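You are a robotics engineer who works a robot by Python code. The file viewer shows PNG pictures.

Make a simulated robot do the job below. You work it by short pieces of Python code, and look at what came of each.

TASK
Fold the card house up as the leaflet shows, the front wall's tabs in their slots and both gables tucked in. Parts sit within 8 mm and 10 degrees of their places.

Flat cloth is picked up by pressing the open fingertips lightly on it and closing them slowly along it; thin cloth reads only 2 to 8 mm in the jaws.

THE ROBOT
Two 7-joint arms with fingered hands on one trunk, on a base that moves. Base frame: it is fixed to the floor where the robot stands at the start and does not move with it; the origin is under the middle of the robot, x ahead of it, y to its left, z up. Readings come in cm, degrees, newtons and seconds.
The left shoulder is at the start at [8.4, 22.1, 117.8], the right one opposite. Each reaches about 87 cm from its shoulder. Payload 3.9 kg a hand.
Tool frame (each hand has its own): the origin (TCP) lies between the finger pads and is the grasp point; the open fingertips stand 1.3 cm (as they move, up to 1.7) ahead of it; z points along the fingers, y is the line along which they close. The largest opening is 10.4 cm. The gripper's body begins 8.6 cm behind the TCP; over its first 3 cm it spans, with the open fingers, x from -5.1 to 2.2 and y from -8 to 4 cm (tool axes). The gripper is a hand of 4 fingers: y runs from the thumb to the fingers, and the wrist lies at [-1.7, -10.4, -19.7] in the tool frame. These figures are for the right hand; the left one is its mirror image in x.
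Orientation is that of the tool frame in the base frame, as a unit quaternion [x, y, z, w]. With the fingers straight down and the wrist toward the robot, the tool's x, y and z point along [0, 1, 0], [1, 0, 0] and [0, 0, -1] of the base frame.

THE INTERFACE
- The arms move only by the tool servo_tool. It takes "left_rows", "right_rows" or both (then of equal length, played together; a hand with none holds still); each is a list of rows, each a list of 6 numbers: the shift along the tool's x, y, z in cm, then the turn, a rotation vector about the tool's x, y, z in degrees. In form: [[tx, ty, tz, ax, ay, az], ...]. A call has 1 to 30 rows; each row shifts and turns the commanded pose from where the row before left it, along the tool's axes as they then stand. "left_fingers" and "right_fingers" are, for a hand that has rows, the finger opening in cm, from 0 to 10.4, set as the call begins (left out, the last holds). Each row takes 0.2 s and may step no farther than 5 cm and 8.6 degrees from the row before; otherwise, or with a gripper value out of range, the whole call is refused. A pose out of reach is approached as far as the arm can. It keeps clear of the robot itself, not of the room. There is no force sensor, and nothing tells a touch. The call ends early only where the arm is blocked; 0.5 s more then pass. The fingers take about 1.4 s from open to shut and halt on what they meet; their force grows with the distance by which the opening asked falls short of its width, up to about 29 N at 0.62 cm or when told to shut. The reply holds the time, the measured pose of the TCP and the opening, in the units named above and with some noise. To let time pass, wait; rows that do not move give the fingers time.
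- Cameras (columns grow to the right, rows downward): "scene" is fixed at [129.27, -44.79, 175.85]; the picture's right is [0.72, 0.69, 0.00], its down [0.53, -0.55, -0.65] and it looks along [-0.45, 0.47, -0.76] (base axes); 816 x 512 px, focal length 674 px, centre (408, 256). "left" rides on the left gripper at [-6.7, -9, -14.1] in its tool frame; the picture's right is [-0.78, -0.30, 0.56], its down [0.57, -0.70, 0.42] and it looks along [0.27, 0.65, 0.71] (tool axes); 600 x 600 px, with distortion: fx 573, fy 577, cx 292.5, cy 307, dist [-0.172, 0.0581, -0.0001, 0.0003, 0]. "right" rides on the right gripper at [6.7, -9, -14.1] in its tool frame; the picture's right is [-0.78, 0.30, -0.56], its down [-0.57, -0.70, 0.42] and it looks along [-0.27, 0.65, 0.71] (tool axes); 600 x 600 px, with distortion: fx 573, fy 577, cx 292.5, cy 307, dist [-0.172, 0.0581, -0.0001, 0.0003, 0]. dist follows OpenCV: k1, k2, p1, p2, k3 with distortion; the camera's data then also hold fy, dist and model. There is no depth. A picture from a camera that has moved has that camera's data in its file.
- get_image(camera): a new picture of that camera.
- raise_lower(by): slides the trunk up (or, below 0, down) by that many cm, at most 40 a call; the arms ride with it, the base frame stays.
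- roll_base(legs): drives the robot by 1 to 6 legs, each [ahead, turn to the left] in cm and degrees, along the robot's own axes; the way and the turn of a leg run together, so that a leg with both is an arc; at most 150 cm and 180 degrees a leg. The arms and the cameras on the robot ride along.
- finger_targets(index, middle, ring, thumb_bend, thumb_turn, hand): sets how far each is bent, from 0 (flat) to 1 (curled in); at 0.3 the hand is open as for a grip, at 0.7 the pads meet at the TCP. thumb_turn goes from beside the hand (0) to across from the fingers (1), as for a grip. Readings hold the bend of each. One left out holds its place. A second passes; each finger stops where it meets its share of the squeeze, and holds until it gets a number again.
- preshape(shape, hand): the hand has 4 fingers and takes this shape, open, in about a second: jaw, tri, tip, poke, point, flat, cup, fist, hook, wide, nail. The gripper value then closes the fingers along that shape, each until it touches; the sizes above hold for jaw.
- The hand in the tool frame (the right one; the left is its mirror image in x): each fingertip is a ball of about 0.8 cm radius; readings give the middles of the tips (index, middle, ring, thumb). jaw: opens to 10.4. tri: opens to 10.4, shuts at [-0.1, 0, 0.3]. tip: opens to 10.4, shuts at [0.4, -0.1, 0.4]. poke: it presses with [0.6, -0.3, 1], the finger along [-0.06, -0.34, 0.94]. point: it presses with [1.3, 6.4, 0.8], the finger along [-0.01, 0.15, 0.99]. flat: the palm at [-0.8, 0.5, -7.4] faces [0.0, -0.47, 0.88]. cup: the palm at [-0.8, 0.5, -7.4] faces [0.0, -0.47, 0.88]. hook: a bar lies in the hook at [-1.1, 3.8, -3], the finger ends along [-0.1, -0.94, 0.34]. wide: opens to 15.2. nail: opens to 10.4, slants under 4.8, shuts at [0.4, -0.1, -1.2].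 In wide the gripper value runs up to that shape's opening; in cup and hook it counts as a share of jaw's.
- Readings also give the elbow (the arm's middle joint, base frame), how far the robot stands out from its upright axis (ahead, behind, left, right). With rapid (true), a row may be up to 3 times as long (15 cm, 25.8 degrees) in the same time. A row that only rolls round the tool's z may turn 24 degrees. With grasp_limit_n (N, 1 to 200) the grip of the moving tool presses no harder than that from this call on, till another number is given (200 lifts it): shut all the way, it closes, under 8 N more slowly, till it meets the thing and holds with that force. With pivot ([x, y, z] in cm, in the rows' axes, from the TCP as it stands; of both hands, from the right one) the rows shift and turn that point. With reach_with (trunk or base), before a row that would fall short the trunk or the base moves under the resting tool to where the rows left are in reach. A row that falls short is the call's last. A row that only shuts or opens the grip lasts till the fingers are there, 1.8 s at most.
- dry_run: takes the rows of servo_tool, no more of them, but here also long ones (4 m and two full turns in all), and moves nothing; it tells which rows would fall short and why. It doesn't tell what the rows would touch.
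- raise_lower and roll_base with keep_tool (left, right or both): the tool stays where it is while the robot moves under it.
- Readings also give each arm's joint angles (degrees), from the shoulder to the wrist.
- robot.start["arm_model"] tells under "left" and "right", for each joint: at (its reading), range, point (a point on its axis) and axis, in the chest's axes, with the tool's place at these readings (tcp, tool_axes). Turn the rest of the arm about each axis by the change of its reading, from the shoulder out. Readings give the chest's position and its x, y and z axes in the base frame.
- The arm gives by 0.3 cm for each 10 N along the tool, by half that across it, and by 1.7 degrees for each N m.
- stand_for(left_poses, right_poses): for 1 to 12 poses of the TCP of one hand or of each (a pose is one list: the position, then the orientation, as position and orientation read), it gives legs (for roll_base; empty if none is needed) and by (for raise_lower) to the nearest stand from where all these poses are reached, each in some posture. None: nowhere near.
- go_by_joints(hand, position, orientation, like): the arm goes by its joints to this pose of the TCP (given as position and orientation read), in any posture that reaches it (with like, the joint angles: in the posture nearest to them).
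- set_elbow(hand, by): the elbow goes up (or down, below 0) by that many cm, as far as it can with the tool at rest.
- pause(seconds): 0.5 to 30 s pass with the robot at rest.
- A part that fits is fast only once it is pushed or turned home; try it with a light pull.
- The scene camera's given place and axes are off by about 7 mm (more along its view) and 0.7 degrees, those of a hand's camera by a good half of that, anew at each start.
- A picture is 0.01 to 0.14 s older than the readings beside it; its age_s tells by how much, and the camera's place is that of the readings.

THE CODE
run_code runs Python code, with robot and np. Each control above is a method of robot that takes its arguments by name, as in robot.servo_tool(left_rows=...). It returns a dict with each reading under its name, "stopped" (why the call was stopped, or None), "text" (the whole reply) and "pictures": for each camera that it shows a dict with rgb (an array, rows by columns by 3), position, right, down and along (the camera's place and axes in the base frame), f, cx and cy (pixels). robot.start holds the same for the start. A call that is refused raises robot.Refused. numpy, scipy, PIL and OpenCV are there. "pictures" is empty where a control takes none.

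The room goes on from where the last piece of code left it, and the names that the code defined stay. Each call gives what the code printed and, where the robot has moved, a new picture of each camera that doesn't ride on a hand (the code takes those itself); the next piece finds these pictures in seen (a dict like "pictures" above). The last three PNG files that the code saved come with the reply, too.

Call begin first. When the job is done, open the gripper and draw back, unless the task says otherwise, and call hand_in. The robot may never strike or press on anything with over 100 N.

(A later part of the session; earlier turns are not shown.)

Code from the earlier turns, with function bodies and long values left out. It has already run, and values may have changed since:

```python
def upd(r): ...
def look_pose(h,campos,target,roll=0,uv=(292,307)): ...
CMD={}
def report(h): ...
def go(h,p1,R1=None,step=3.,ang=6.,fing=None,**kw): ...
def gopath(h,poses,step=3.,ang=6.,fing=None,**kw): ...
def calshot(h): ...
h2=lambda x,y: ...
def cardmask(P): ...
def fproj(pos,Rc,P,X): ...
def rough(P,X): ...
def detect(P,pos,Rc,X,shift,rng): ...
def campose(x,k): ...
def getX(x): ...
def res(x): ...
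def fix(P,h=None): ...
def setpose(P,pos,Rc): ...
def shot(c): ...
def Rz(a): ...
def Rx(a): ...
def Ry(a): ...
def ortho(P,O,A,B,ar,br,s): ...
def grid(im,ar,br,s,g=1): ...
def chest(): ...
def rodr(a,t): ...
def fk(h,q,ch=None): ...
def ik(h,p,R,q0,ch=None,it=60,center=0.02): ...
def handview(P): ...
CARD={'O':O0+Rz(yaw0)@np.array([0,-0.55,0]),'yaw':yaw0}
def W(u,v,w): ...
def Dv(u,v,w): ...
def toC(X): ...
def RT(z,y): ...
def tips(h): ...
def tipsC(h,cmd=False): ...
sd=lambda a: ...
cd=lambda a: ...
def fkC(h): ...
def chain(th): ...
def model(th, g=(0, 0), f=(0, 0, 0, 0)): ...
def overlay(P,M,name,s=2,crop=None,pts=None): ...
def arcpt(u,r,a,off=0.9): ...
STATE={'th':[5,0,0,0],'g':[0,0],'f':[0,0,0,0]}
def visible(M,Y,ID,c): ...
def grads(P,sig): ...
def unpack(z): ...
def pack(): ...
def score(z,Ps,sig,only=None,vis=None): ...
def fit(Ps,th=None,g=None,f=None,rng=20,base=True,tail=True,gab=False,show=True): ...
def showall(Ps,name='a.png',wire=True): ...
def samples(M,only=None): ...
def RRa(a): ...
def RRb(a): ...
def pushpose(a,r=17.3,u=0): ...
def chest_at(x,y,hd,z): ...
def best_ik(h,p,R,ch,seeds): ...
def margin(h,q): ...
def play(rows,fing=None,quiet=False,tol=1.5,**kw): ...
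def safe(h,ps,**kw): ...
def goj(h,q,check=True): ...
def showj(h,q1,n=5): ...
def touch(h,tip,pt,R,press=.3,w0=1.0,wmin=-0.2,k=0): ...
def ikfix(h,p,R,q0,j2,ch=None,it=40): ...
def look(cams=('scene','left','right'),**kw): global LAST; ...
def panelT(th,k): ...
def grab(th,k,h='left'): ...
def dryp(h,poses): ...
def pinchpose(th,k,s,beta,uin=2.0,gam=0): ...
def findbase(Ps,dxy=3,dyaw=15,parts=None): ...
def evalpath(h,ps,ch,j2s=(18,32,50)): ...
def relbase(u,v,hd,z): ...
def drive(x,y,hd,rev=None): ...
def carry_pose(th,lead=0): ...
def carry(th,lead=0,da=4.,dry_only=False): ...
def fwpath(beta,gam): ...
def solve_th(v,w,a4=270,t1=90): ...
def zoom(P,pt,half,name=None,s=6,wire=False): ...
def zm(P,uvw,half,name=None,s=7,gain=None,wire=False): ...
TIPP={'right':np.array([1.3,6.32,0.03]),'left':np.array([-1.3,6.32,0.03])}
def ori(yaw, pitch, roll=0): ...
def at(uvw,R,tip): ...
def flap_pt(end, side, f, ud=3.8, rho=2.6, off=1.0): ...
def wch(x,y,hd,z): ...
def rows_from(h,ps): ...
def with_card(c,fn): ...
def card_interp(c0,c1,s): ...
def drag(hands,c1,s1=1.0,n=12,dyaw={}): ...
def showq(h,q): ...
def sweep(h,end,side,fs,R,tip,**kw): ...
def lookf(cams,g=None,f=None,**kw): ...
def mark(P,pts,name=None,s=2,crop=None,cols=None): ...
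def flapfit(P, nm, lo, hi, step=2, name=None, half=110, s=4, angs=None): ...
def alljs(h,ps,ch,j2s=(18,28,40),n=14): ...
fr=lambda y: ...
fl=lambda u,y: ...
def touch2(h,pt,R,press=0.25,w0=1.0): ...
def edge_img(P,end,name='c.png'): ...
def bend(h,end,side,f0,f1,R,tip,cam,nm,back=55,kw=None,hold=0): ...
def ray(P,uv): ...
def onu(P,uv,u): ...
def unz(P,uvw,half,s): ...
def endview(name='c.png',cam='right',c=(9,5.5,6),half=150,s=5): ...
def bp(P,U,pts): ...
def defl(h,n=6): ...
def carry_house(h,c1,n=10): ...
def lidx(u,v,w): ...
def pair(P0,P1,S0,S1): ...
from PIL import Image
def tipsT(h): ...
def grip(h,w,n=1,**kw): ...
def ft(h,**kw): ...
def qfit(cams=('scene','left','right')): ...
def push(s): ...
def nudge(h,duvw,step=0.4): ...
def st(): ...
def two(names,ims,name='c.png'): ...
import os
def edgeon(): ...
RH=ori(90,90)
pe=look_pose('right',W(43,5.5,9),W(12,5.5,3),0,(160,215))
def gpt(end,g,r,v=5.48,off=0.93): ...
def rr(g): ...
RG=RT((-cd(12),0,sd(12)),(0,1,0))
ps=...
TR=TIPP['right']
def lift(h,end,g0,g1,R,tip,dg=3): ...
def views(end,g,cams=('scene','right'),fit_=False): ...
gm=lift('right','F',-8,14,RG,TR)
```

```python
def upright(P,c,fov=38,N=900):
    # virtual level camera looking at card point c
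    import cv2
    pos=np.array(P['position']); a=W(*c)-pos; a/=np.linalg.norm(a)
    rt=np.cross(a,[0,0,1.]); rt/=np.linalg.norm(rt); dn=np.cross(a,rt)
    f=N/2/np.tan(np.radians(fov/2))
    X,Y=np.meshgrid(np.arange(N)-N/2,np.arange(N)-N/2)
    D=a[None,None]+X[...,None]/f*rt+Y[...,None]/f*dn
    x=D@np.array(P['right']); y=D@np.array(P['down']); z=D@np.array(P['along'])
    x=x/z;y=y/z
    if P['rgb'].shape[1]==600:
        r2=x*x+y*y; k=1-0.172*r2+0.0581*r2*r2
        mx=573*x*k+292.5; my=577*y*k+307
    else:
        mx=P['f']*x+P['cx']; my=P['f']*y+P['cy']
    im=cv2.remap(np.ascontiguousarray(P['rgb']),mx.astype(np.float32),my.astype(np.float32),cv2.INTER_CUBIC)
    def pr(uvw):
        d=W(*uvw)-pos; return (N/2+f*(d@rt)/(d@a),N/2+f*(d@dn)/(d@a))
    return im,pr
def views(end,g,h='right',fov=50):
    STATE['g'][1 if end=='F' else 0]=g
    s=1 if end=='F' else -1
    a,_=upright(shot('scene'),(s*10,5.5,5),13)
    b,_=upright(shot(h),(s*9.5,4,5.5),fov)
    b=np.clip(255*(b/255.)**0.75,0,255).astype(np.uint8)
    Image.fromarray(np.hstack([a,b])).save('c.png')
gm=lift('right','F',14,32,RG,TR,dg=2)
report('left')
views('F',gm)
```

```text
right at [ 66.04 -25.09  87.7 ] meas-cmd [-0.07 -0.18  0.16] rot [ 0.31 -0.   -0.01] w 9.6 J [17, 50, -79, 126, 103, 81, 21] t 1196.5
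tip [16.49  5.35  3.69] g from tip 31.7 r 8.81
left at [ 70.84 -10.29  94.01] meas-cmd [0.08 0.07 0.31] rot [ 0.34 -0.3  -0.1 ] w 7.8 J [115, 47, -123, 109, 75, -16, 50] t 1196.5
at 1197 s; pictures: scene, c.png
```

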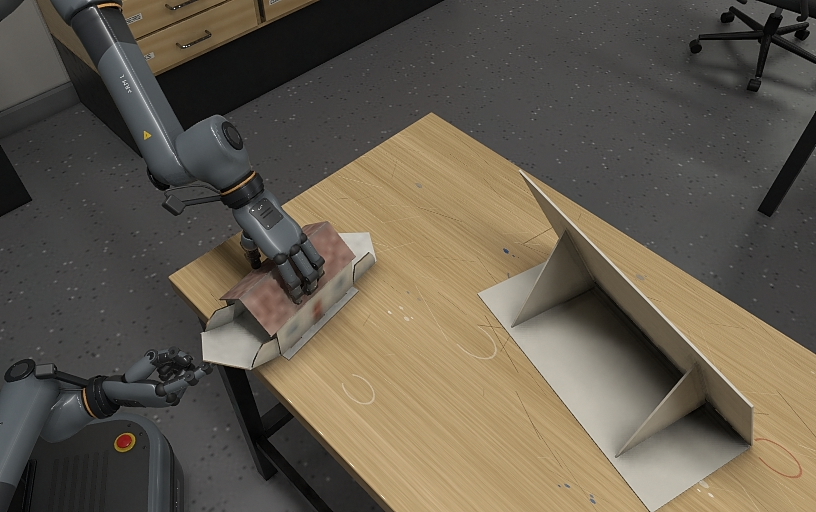

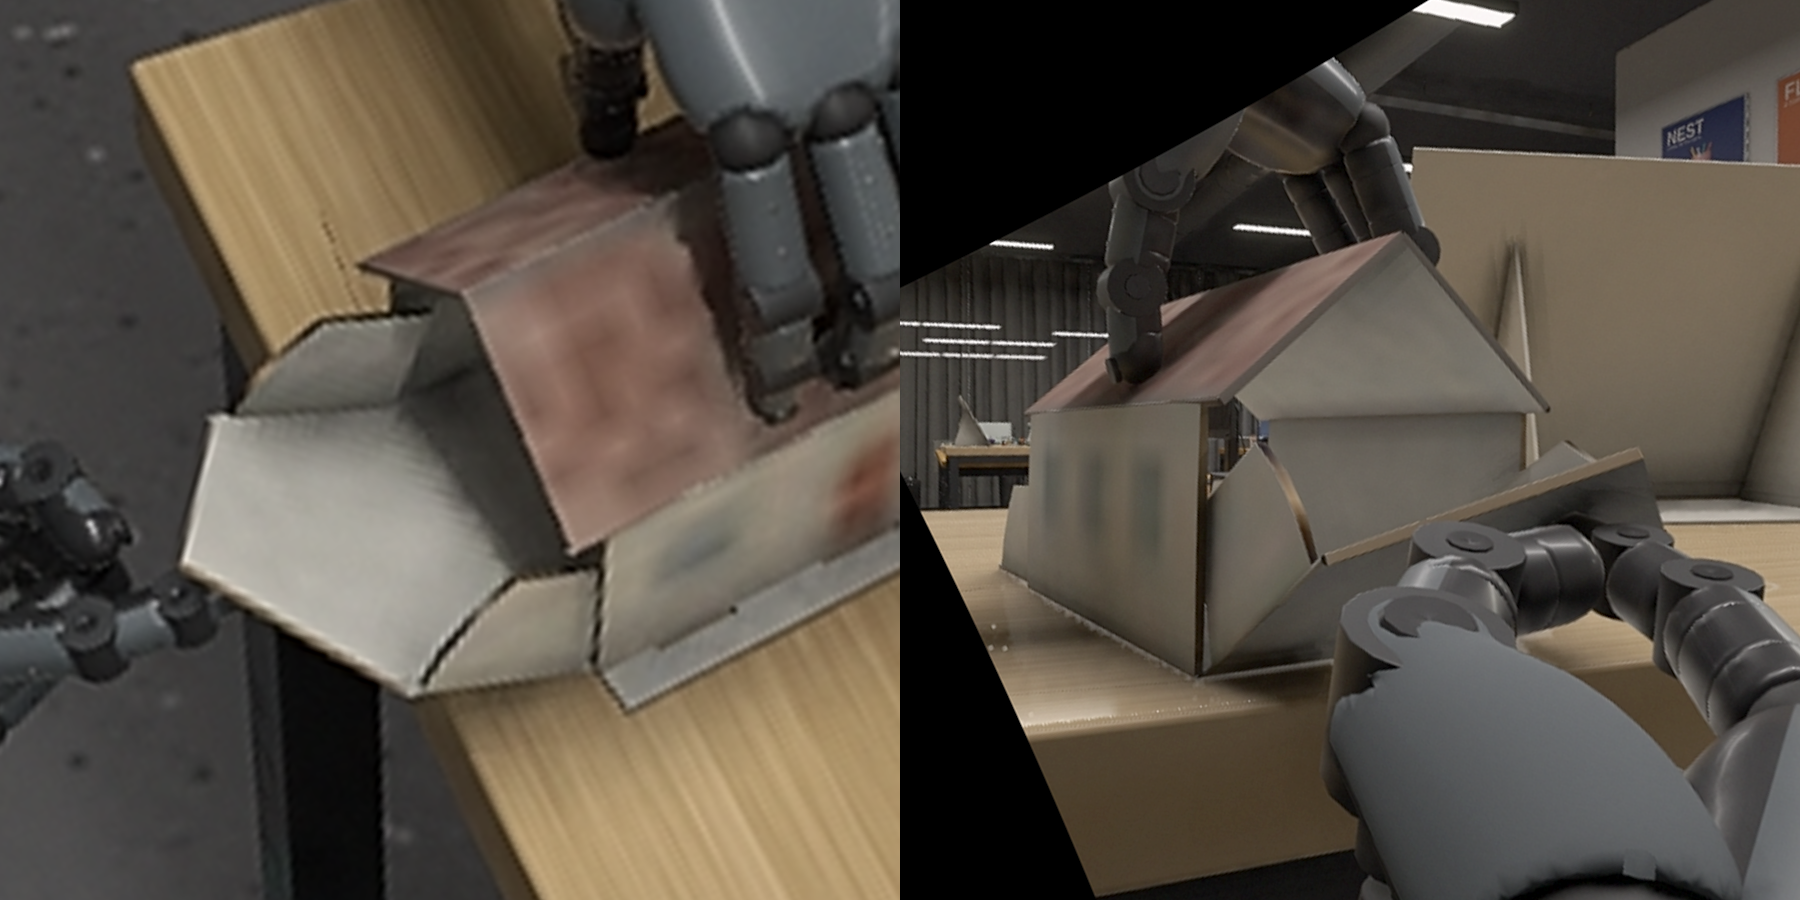

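```python
gm=lift('right','F',32,78,RG,TR,dg=3)
report('left')
views('F',gm)
```

```text
right at [ 65.35 -20.09  91.5 ] meas-cmd [-0.16 -0.21  0.23] rot [ 0.49 -0.16 -0.09] w 9.6 J [22, 46, -74, 126, 111, 79, 14] t 1200.2
tip [11.28  5.18  7.51] g from tip 76.9 r 8.10
left at [ 70.81 -10.28  94.  ] meas-cmd [0.05 0.08 0.3 ] rot [ 0.34 -0.3  -0.1 ] w 7.8 J [115, 47, -123, 108, 75, -17, 50] t 1200.2
at 1200 s; pictures: scene, c.png
```

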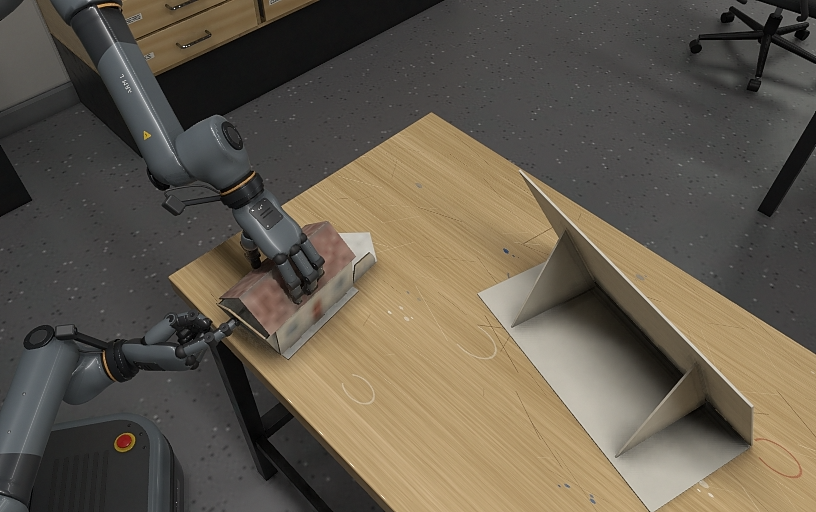

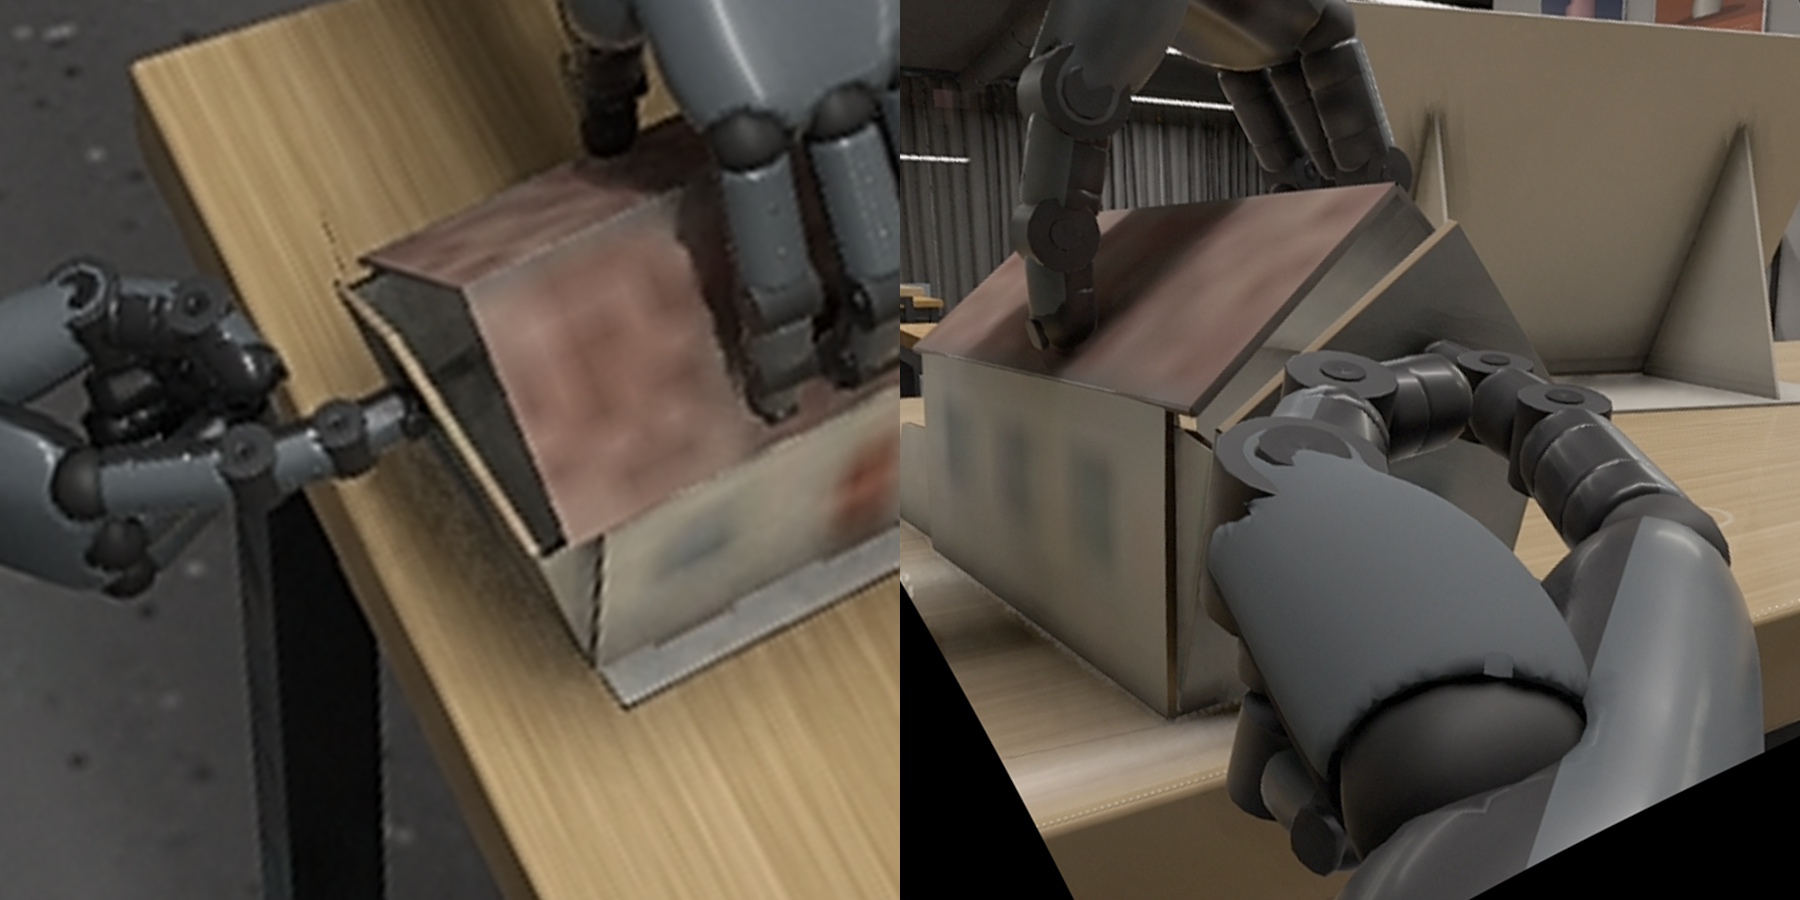

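```python
ft('right',thumb_bend=0.2)
gm=lift('right','F',78,90,RG,TR,dg=2)
report('left')
views('F',gm)
```

```text
[0.3, 1.0, 1.0, 0.16, 0.87] [[11.25, 5.17, 7.49], [16.21, -1.73, 3.92], [16.34, -2.04, 1.97], [11.7, -8.07, 7.6]]
right at [ 65.15 -18.62  91.49] meas-cmd [-0.17 -0.32  0.03] rot [ 0.37 -0.15 -0.2 ] w 11.66 J [23, 44, -74, 124, 112, 78, 13] t 1203.4
tip [9.81 5.16 7.5 ] g from tip 87.5 r 7.72
left at [ 70.8  -10.27  94.  ] meas-cmd [0.04 0.09 0.3 ] rot [ 0.49 -0.13 -0.27] w 7.8 J [115, 47, -123, 108, 75, -17, 50] t 1203.4
at 1203 s; pictures: scene, c.png
```

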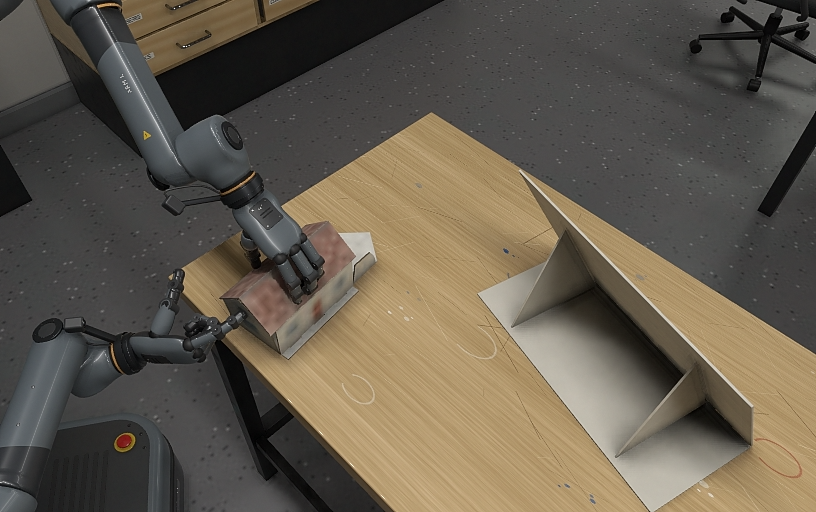

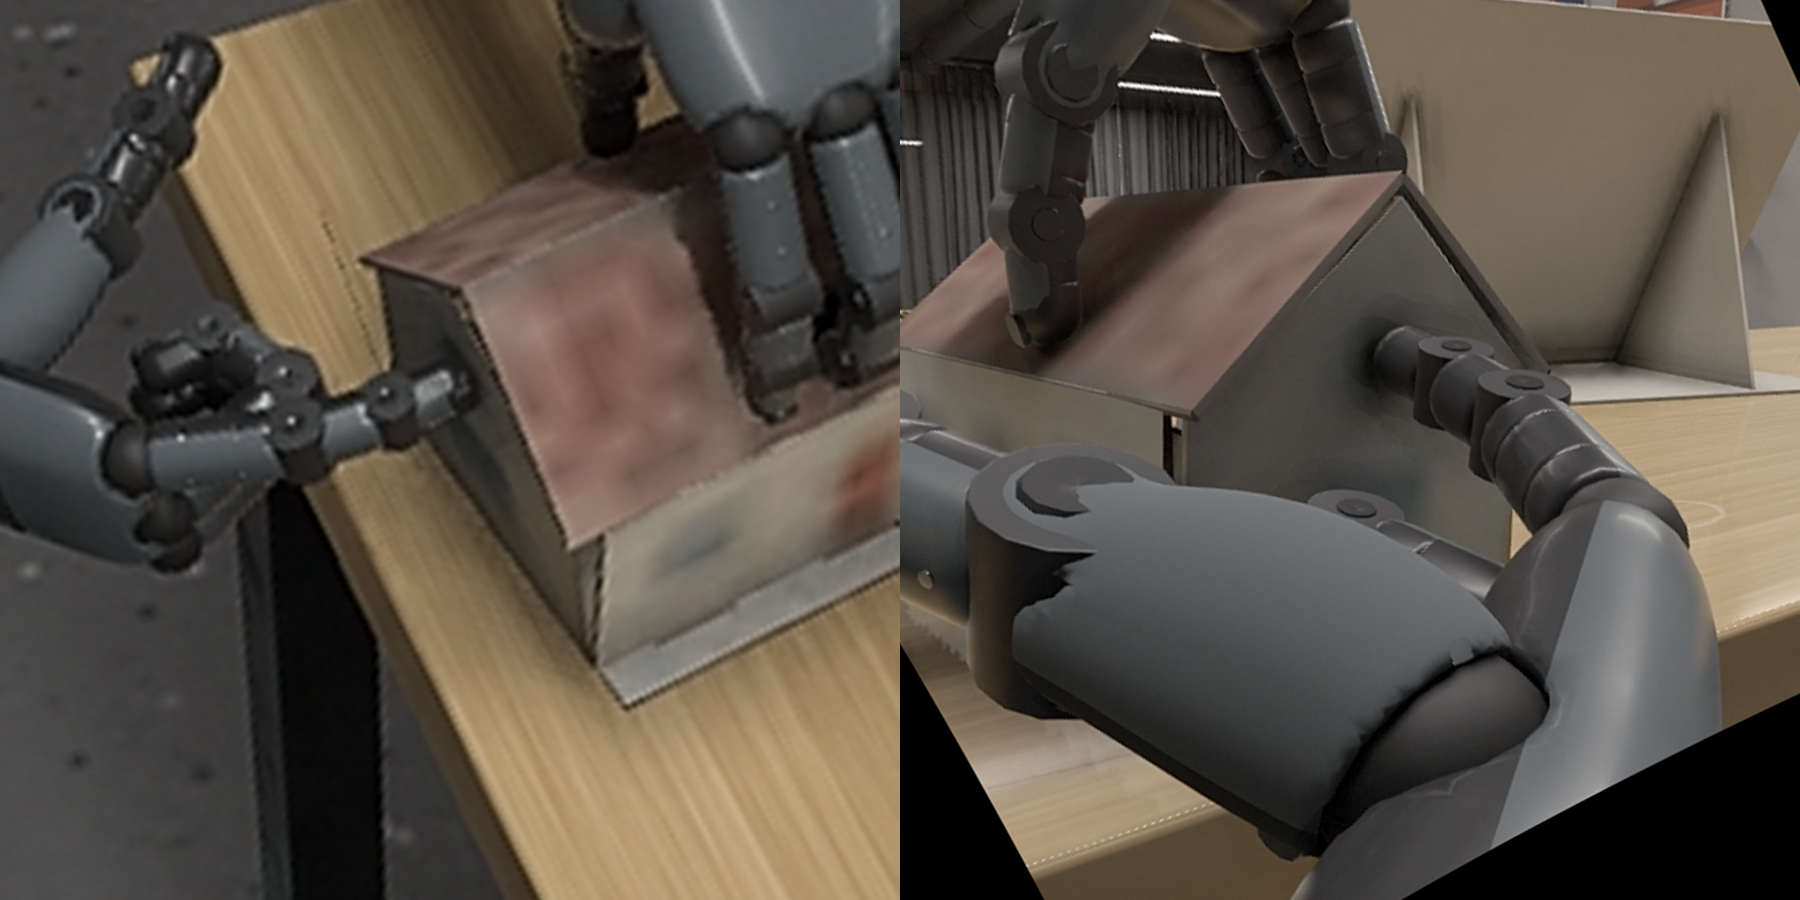

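```python
gm=lift('right','F',90,98,RG,TR,dg=2)
report('left')
views('F',gm)
```

```text
right at [ 65.16 -17.67  91.44] meas-cmd [-0.04 -0.41  0.03] rot [ 0.48 -0.11 -0.54] w 11.8 J [24, 42, -73, 123, 113, 78, 13] t 1204.4
tip [8.88 5.38 7.44] g from tip 94.5 r 7.57
left at [ 70.78 -10.15  94.04] meas-cmd [0.02 0.21 0.34] rot [ 0.41 -0.06  0.06] w 7.85 J [115, 47, -123, 108, 76, -17, 50] t 1204.4
at 1204 s; pictures: scene, c.png
```

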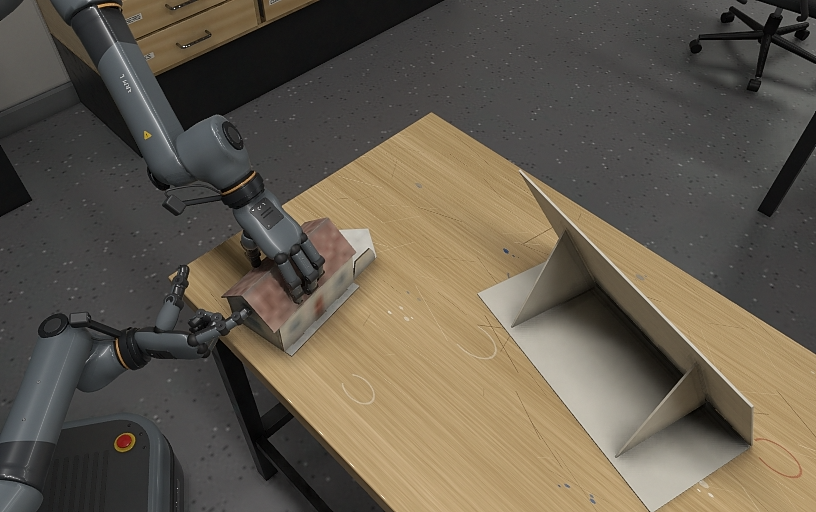

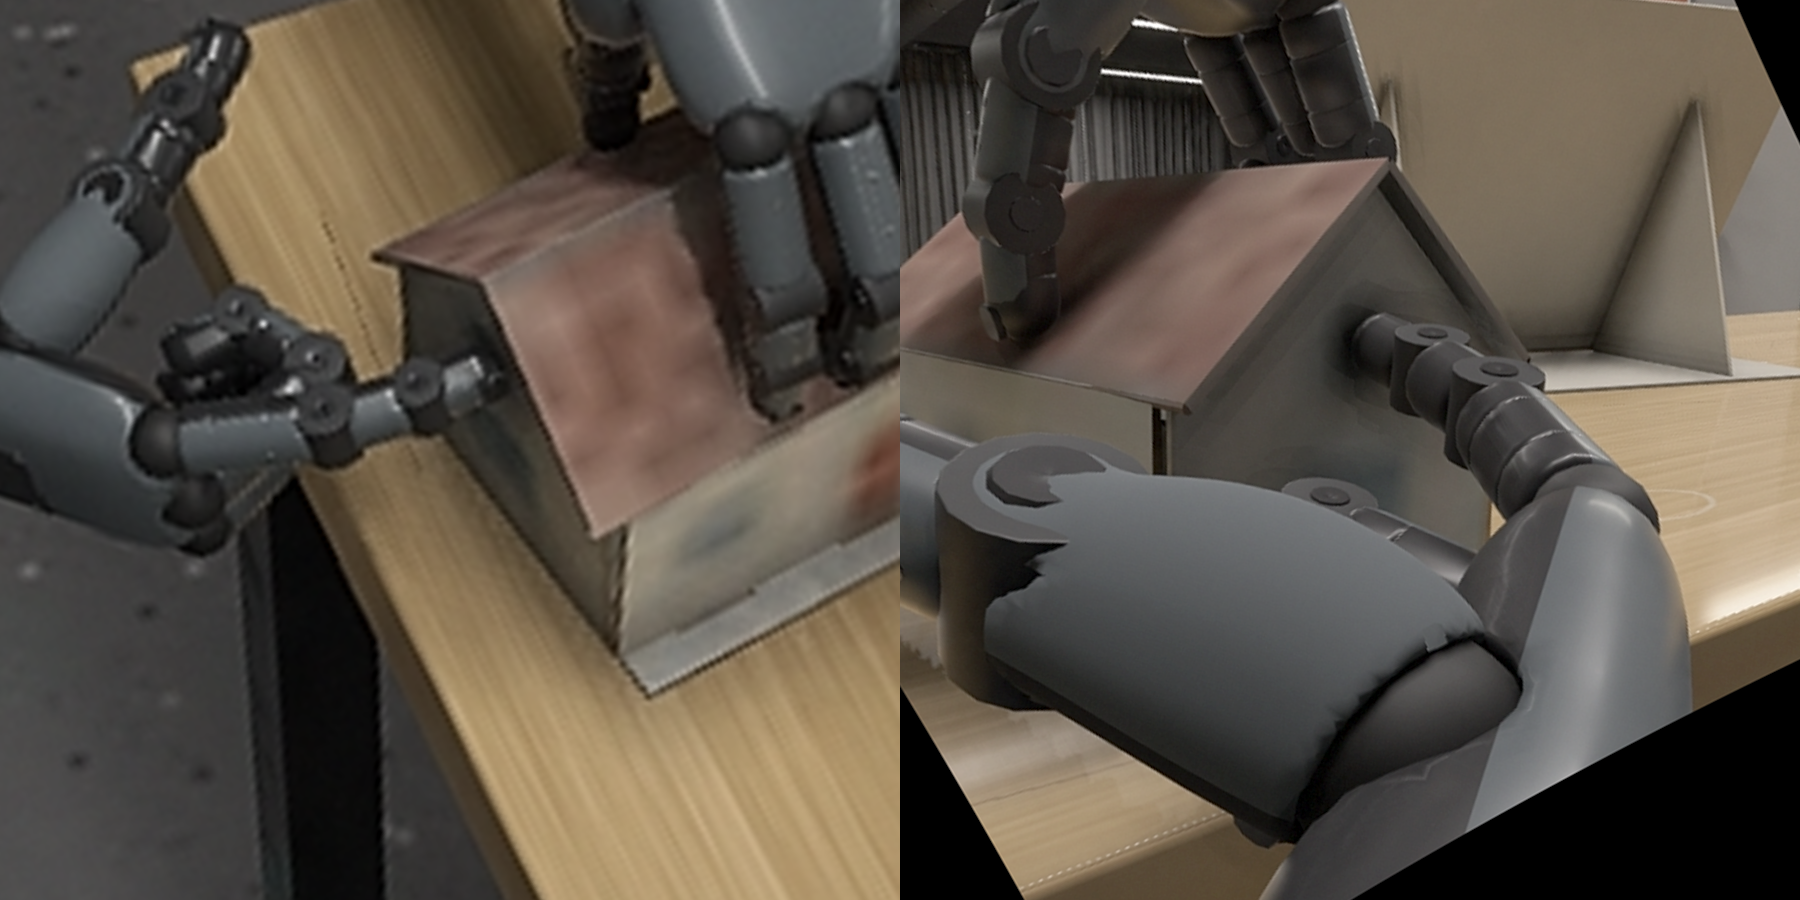

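```python
Pr=shot('right'); Psn=shot('scene')
a,_=upright(Pr,(8.1,0.2,6.2),12); a=np.clip(255*(a/255.)**0.6,0,255).astype(np.uint8)
b,_=upright(Psn,(8.1,11,4),6); b=np.clip(255*(b/255.)**0.75,0,255).astype(np.uint8)
Image.fromarray(np.hstack([a,b])).save('a.png')
gm=lift('right','F',98,80,RG,TR,dg=2)
views('F',gm)
```

```text
right at [ 65.4  -19.75  91.44] meas-cmd [-0.08 -0.13  0.12] rot [ 0.32 -0.13  0.1 ] w 11.6 J [22, 46, -74, 126, 111, 78, 14] t 1206.5
tip [10.84  5.14  7.44] g from tip 79.9 r 7.90
at 1207 s; pictures: scene, a.png, c.png
```

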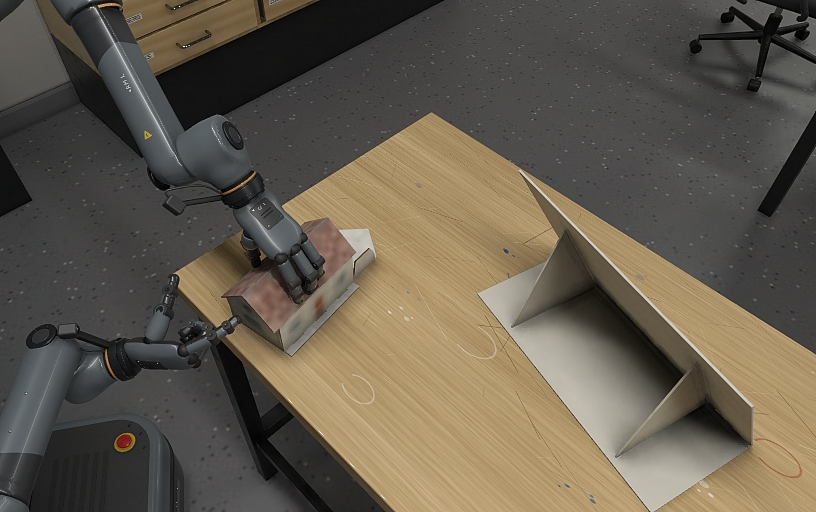

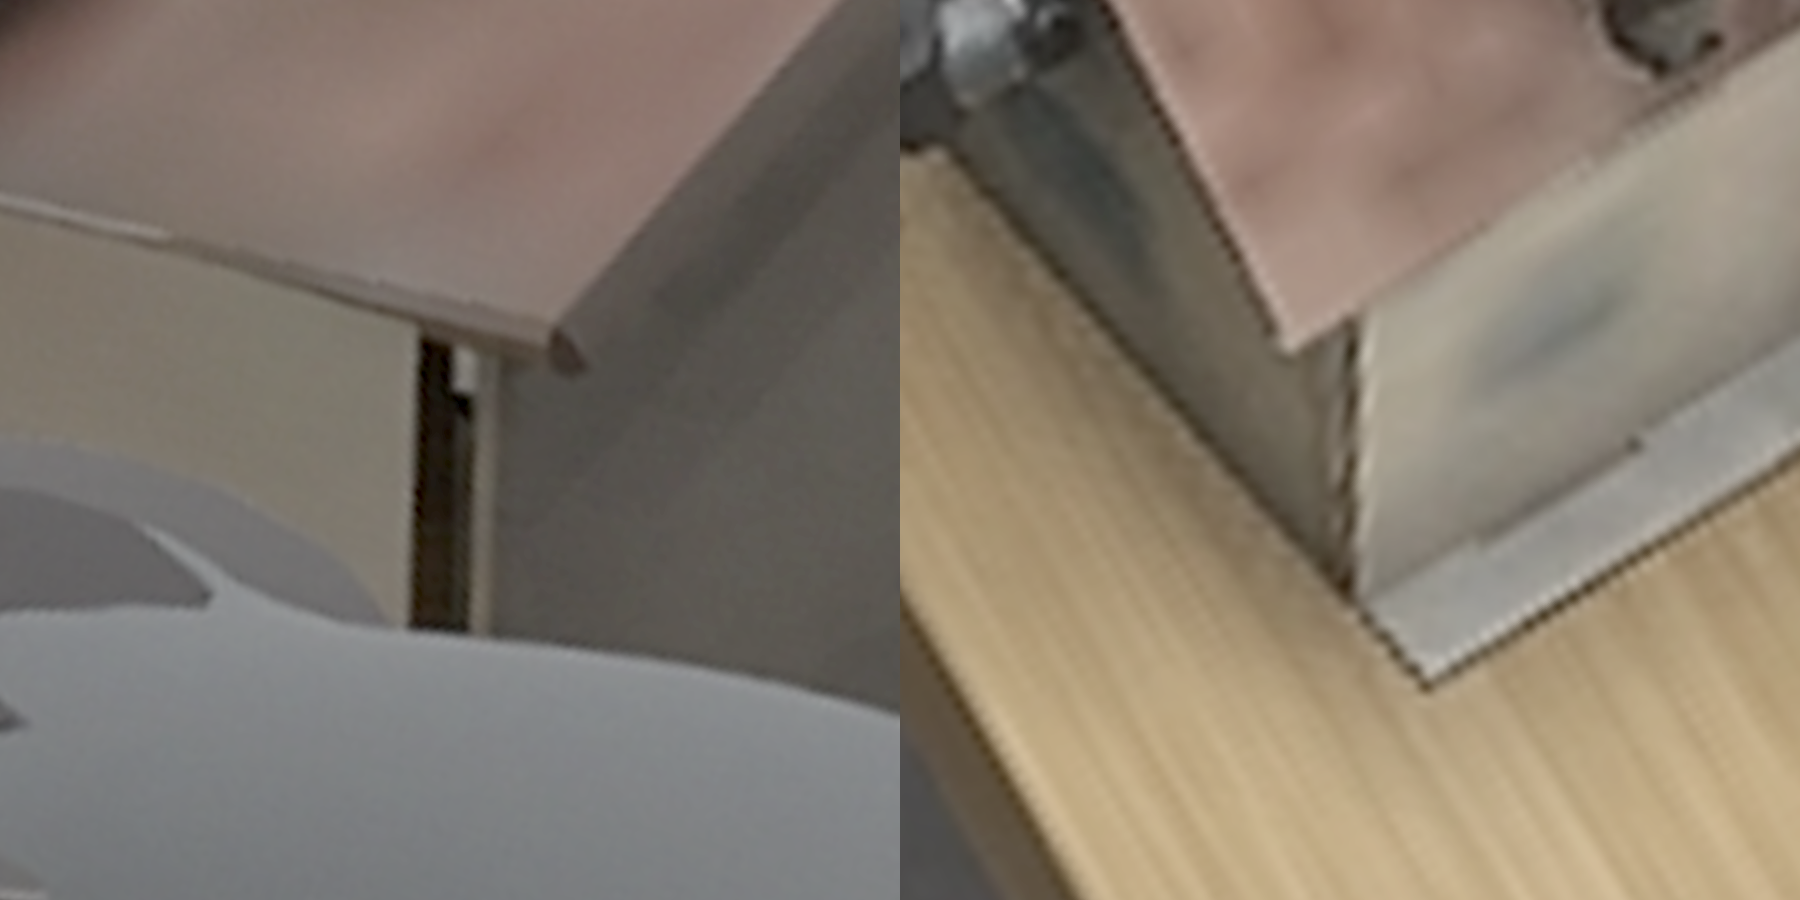

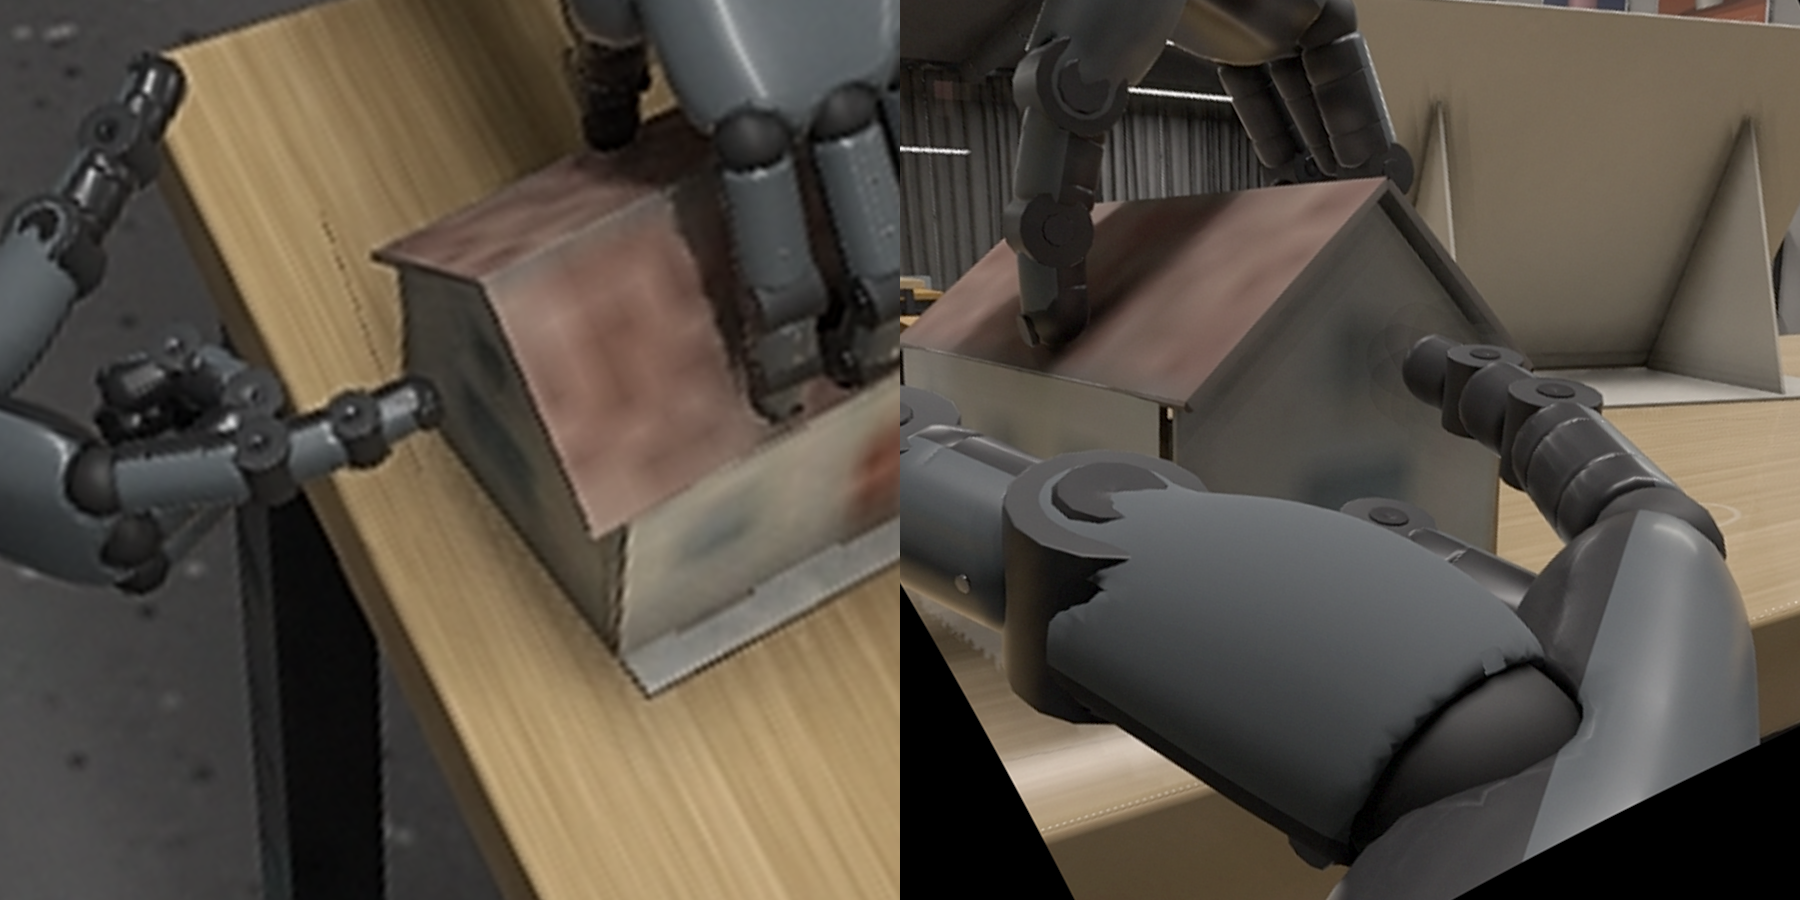

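```python
go('right',*at((16,5.48,8),RG,TR),step=2)
go('left',W(2.0,5.5,9.3),RH,step=0.4)
r=grip('left',10.4,2)
go('left',W(1.0,5.5,18),RH,step=2)
STATE['g'][1]=88
CARD['O']=CARD['O']+W(-0.6,0,0)-W(0,0,0)
out=look()
pe=look_pose('right',W(8.9,-21,7),W(8.9,0,5),0,(200,215))
print(np.round(toC(pe[0]),1), dryp('right',[at((22,-2,9),RG,TR),pe]))
```

```text
right at [ 65.77 -24.86  92.01] meas-cmd [-0.33 -0.08 -0.01] rot [ 0.26 -0.2   0.14] w 11.59 J [18, 54, -76, 134, 107, 80, 16] t 1207.6
left at [ 70.73 -10.18  94.46] meas-cmd [-0.03  0.18 -0.14] rot [ 0.15  0.17 -0.1 ] w 7.84 J [116, 47, -123, 109, 79, -17, 48] t 1208.6
left at [ 70.55  -9.23 103.09] meas-cmd [-0.09  0.14 -0.21] rot [ 0.15  0.17 -0.1 ] w 9.6 J [121, 53, -114, 108, 103, -28, 26] t 1215.4
FIT O [64.64 -8.61 85.3 ] yaw -82.1 th [90.6 49.2 80.8 47.5] cum [ 90.6 139.8 220.6 268.2] g [-0. 88.] f [93. 94. 92. 92.] tip [11.25  0.01] score 169
[11.6 -5.  -0.7] every row is in reach
right fingertips at the last pose, as now bent (base frame): [[65.9, -21.7, 88.6], [57.4, -24.7, 87.0], [57.1, -26.4, 86.0], [55.2, -17.8, 82.1]]
at 1218 s; pictures: scene, a.png, b.png
```

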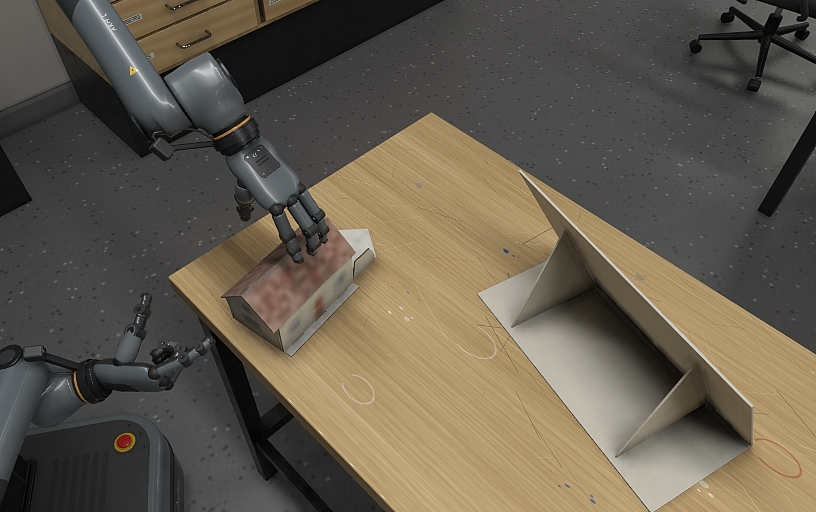

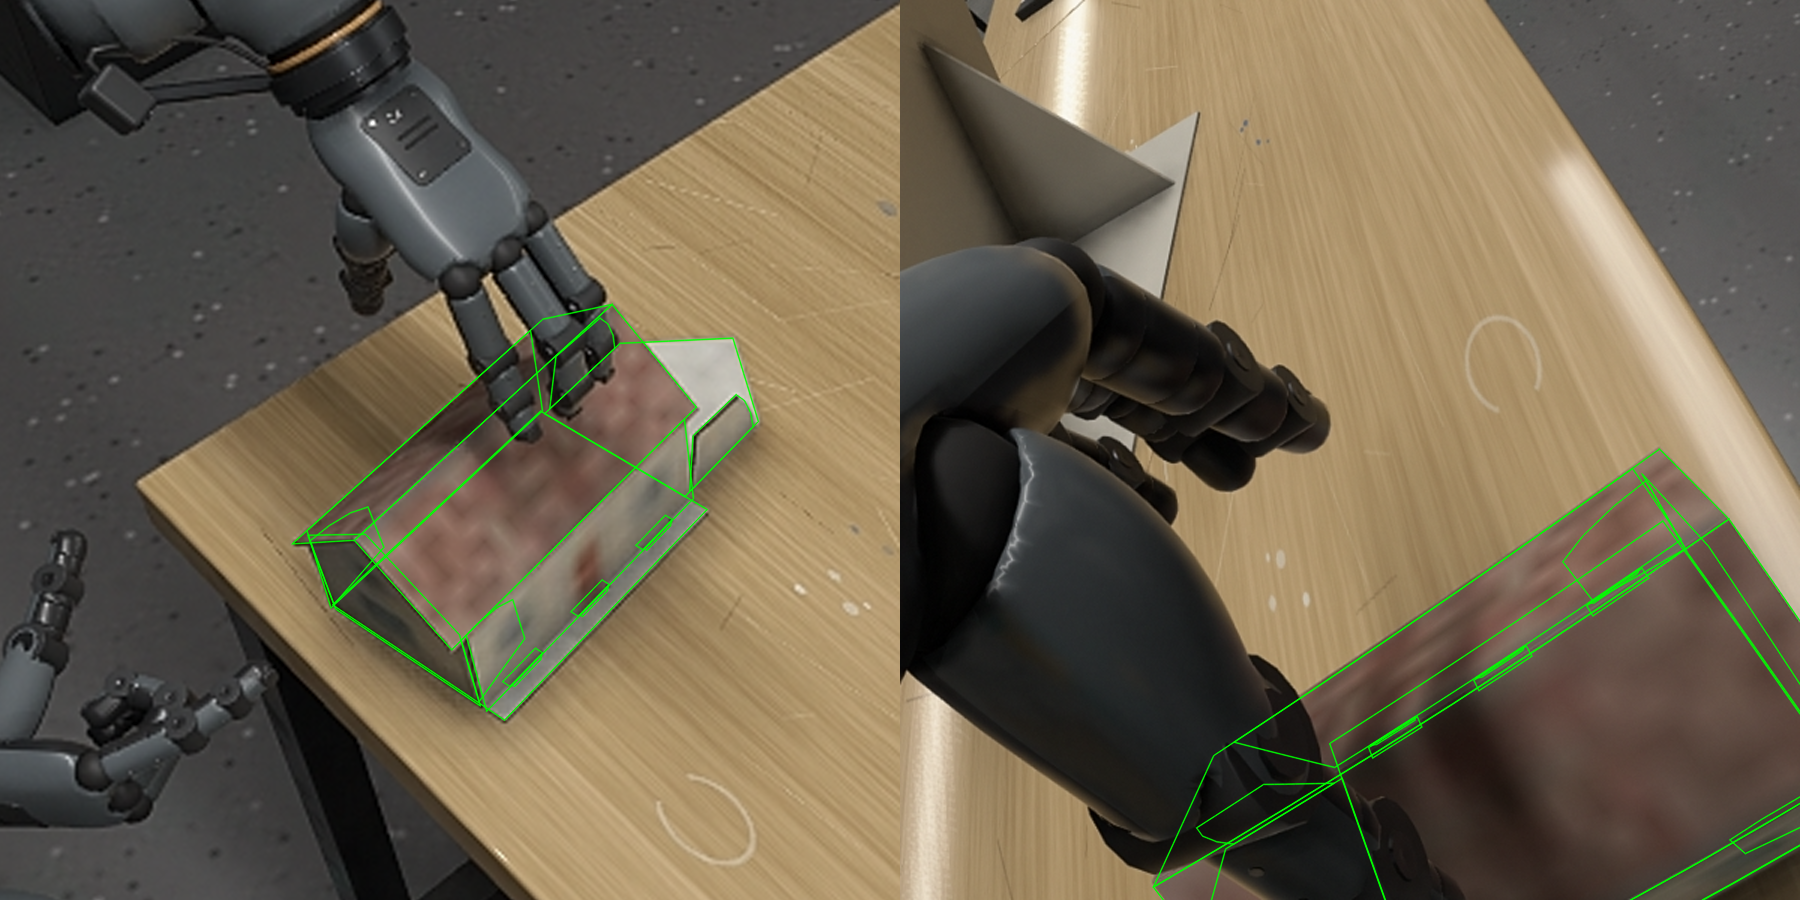

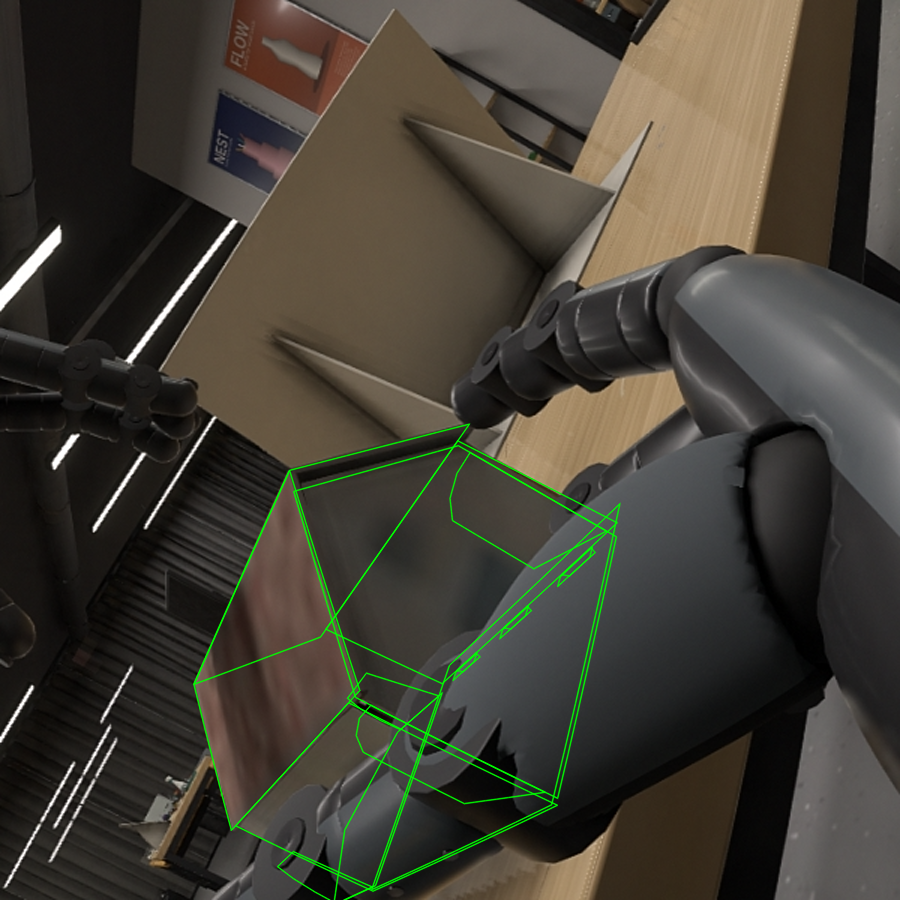

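```python
r=robot.preshape(shape='point',hand='right'); upd(r)
def handpts(h,p,R):
    sx=1 if h=='right' else -1
    pts=[[1.3,6.3,0],[1.8,3,-2.6],[-1,-1,-5.5],[-3,-1,-6],[-3.5,4,-3.5],[-1,4,-3],[2,-3,-6],[2,-5,-10],[-5,-5,-11],[-5,4,-9],[2,4,-9],[6.7,-9,-14.1],[-1.7,-10.4,-19.7],[-1.7,-14,-22],[-5,-10,-20],[2,-10,-20]]
    return np.array([p+R@(np.array(q)*[sx,1,1]) for q in pts])
def clr(h,p,R):
    X=handpts(h,p,R); out=99
    for x in X:
        d=np.array([max(51.3-x[0],0),max(-20.3-x[1],0),max(x[2]-85,0)]); out=min(out,np.linalg.norm(d))
        c=toC(x); d=np.array([max(abs(c[0])-9.7,0),max(-c[1],c[1]-12.3,0),max(c[2]-11.6,0)]); out=min(out,np.linalg.norm(d))
    return out
for dist in [24,28]:
  for roll in [-90,-60,-30,0,30,60,90]:
    pe=look_pose('right',W(8.9,-dist,9),W(8.9,0,5),roll,(220,200))
    c=clr('right',*pe)
    if c>3: print(dist,roll,round(c,1),np.round(toC(pe[0]),1),dryp('right',[pe]).split('\n')[0][:120])
```

```text
24 -60 4.0 [15.7 -7.8  4.8] right hand would fall short: row 8 (row 8: the arm would meet the robot's body; short by 0.2 cm and 3.0 degrees; the las
24 -30 4.6 [14.1 -8.4  1.7] every row is in reach
24 0 3.8 [11.  -8.7 -0.3] every row is in reach
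28 -90 6.8 [ 15.5 -11.2   8.8] right hand would fall short: row 3, 4, 5, 6, 7, 8 (row 3: joint 4, 5 at its end (1 is at the shoulder); short by 1.3 cm 
28 -60 7.4 [ 15.7 -11.7   5.2] right hand would fall short: row 8 (row 8: the arm would meet the robot's body; short by 1.1 cm and 13.0 degrees; the la
28 -30 6.5 [ 14.1 -12.2   2. ] every row is in reach
28 0 4.4 [ 11.  -12.5   0.1] every row is in reach
at 1222 s; pictures: scene
```

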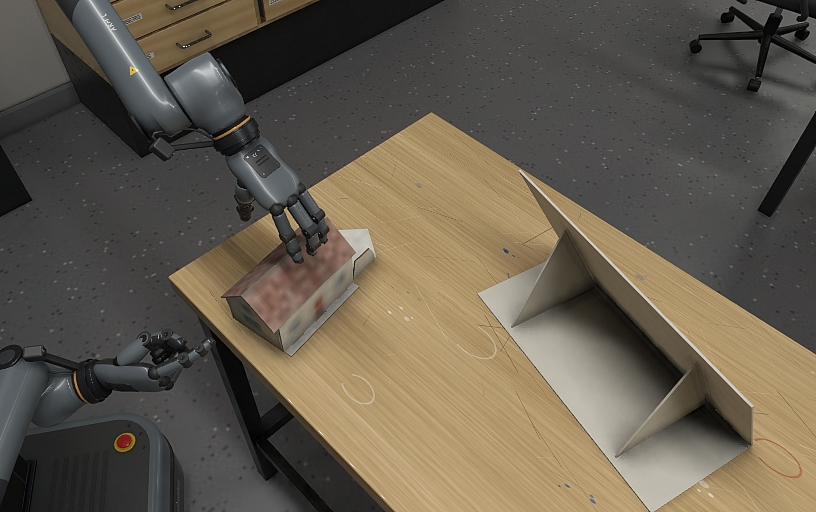

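```python
from scipy.spatial.transform import Rotation as Rot, Slerp
def pathclr(h,ps):
    p0,R0=CMD[h]; m=99
    for p1,R1 in ps:
        sl=Slerp([0,1],Rot.from_matrix([R0,R1]))
        for t in np.linspace(0,1,12):
            m=min(m,clr(h,p0+(p1-p0)*t,sl(t).as_matrix()))
        p0,R0=p1,R1
    return m
pe=look_pose('right',W(8.9,-24,9),W(8.9,0,5),-30,(220,200))
print(pathclr('right',[pe]))
if pathclr('right',[pe])>3:
    safe('right',[pe])
    Pr=shot('right')
    a,pr=upright(Pr,(8.7,0,5.5),32,1200); a=np.clip(255*(a/255.)**0.7,0,255).astype(np.uint8)
    Image.fromarray(a).save('c.png')
    print([np.round(pr(q)) for q in [(8.65,0,0),(8.65,0,6.9),(9.7,5.5,11.5),(8.55,5.5,11.1)]])
```

```text
4.524972995904357
right at [ 58.08 -23.89  87.04] meas-cmd [-0.21 -0.21  0.07] rot [ 0.1  -0.03  0.  ] w 9.59 J [4, -1, -63, 117, 101, 114, -107] t 1228.3
[array([ 596., 1052.]), array([596., 480.]), array([681., 112.]), array([598., 141.])]
at 1229 s; pictures: scene, c.png
```

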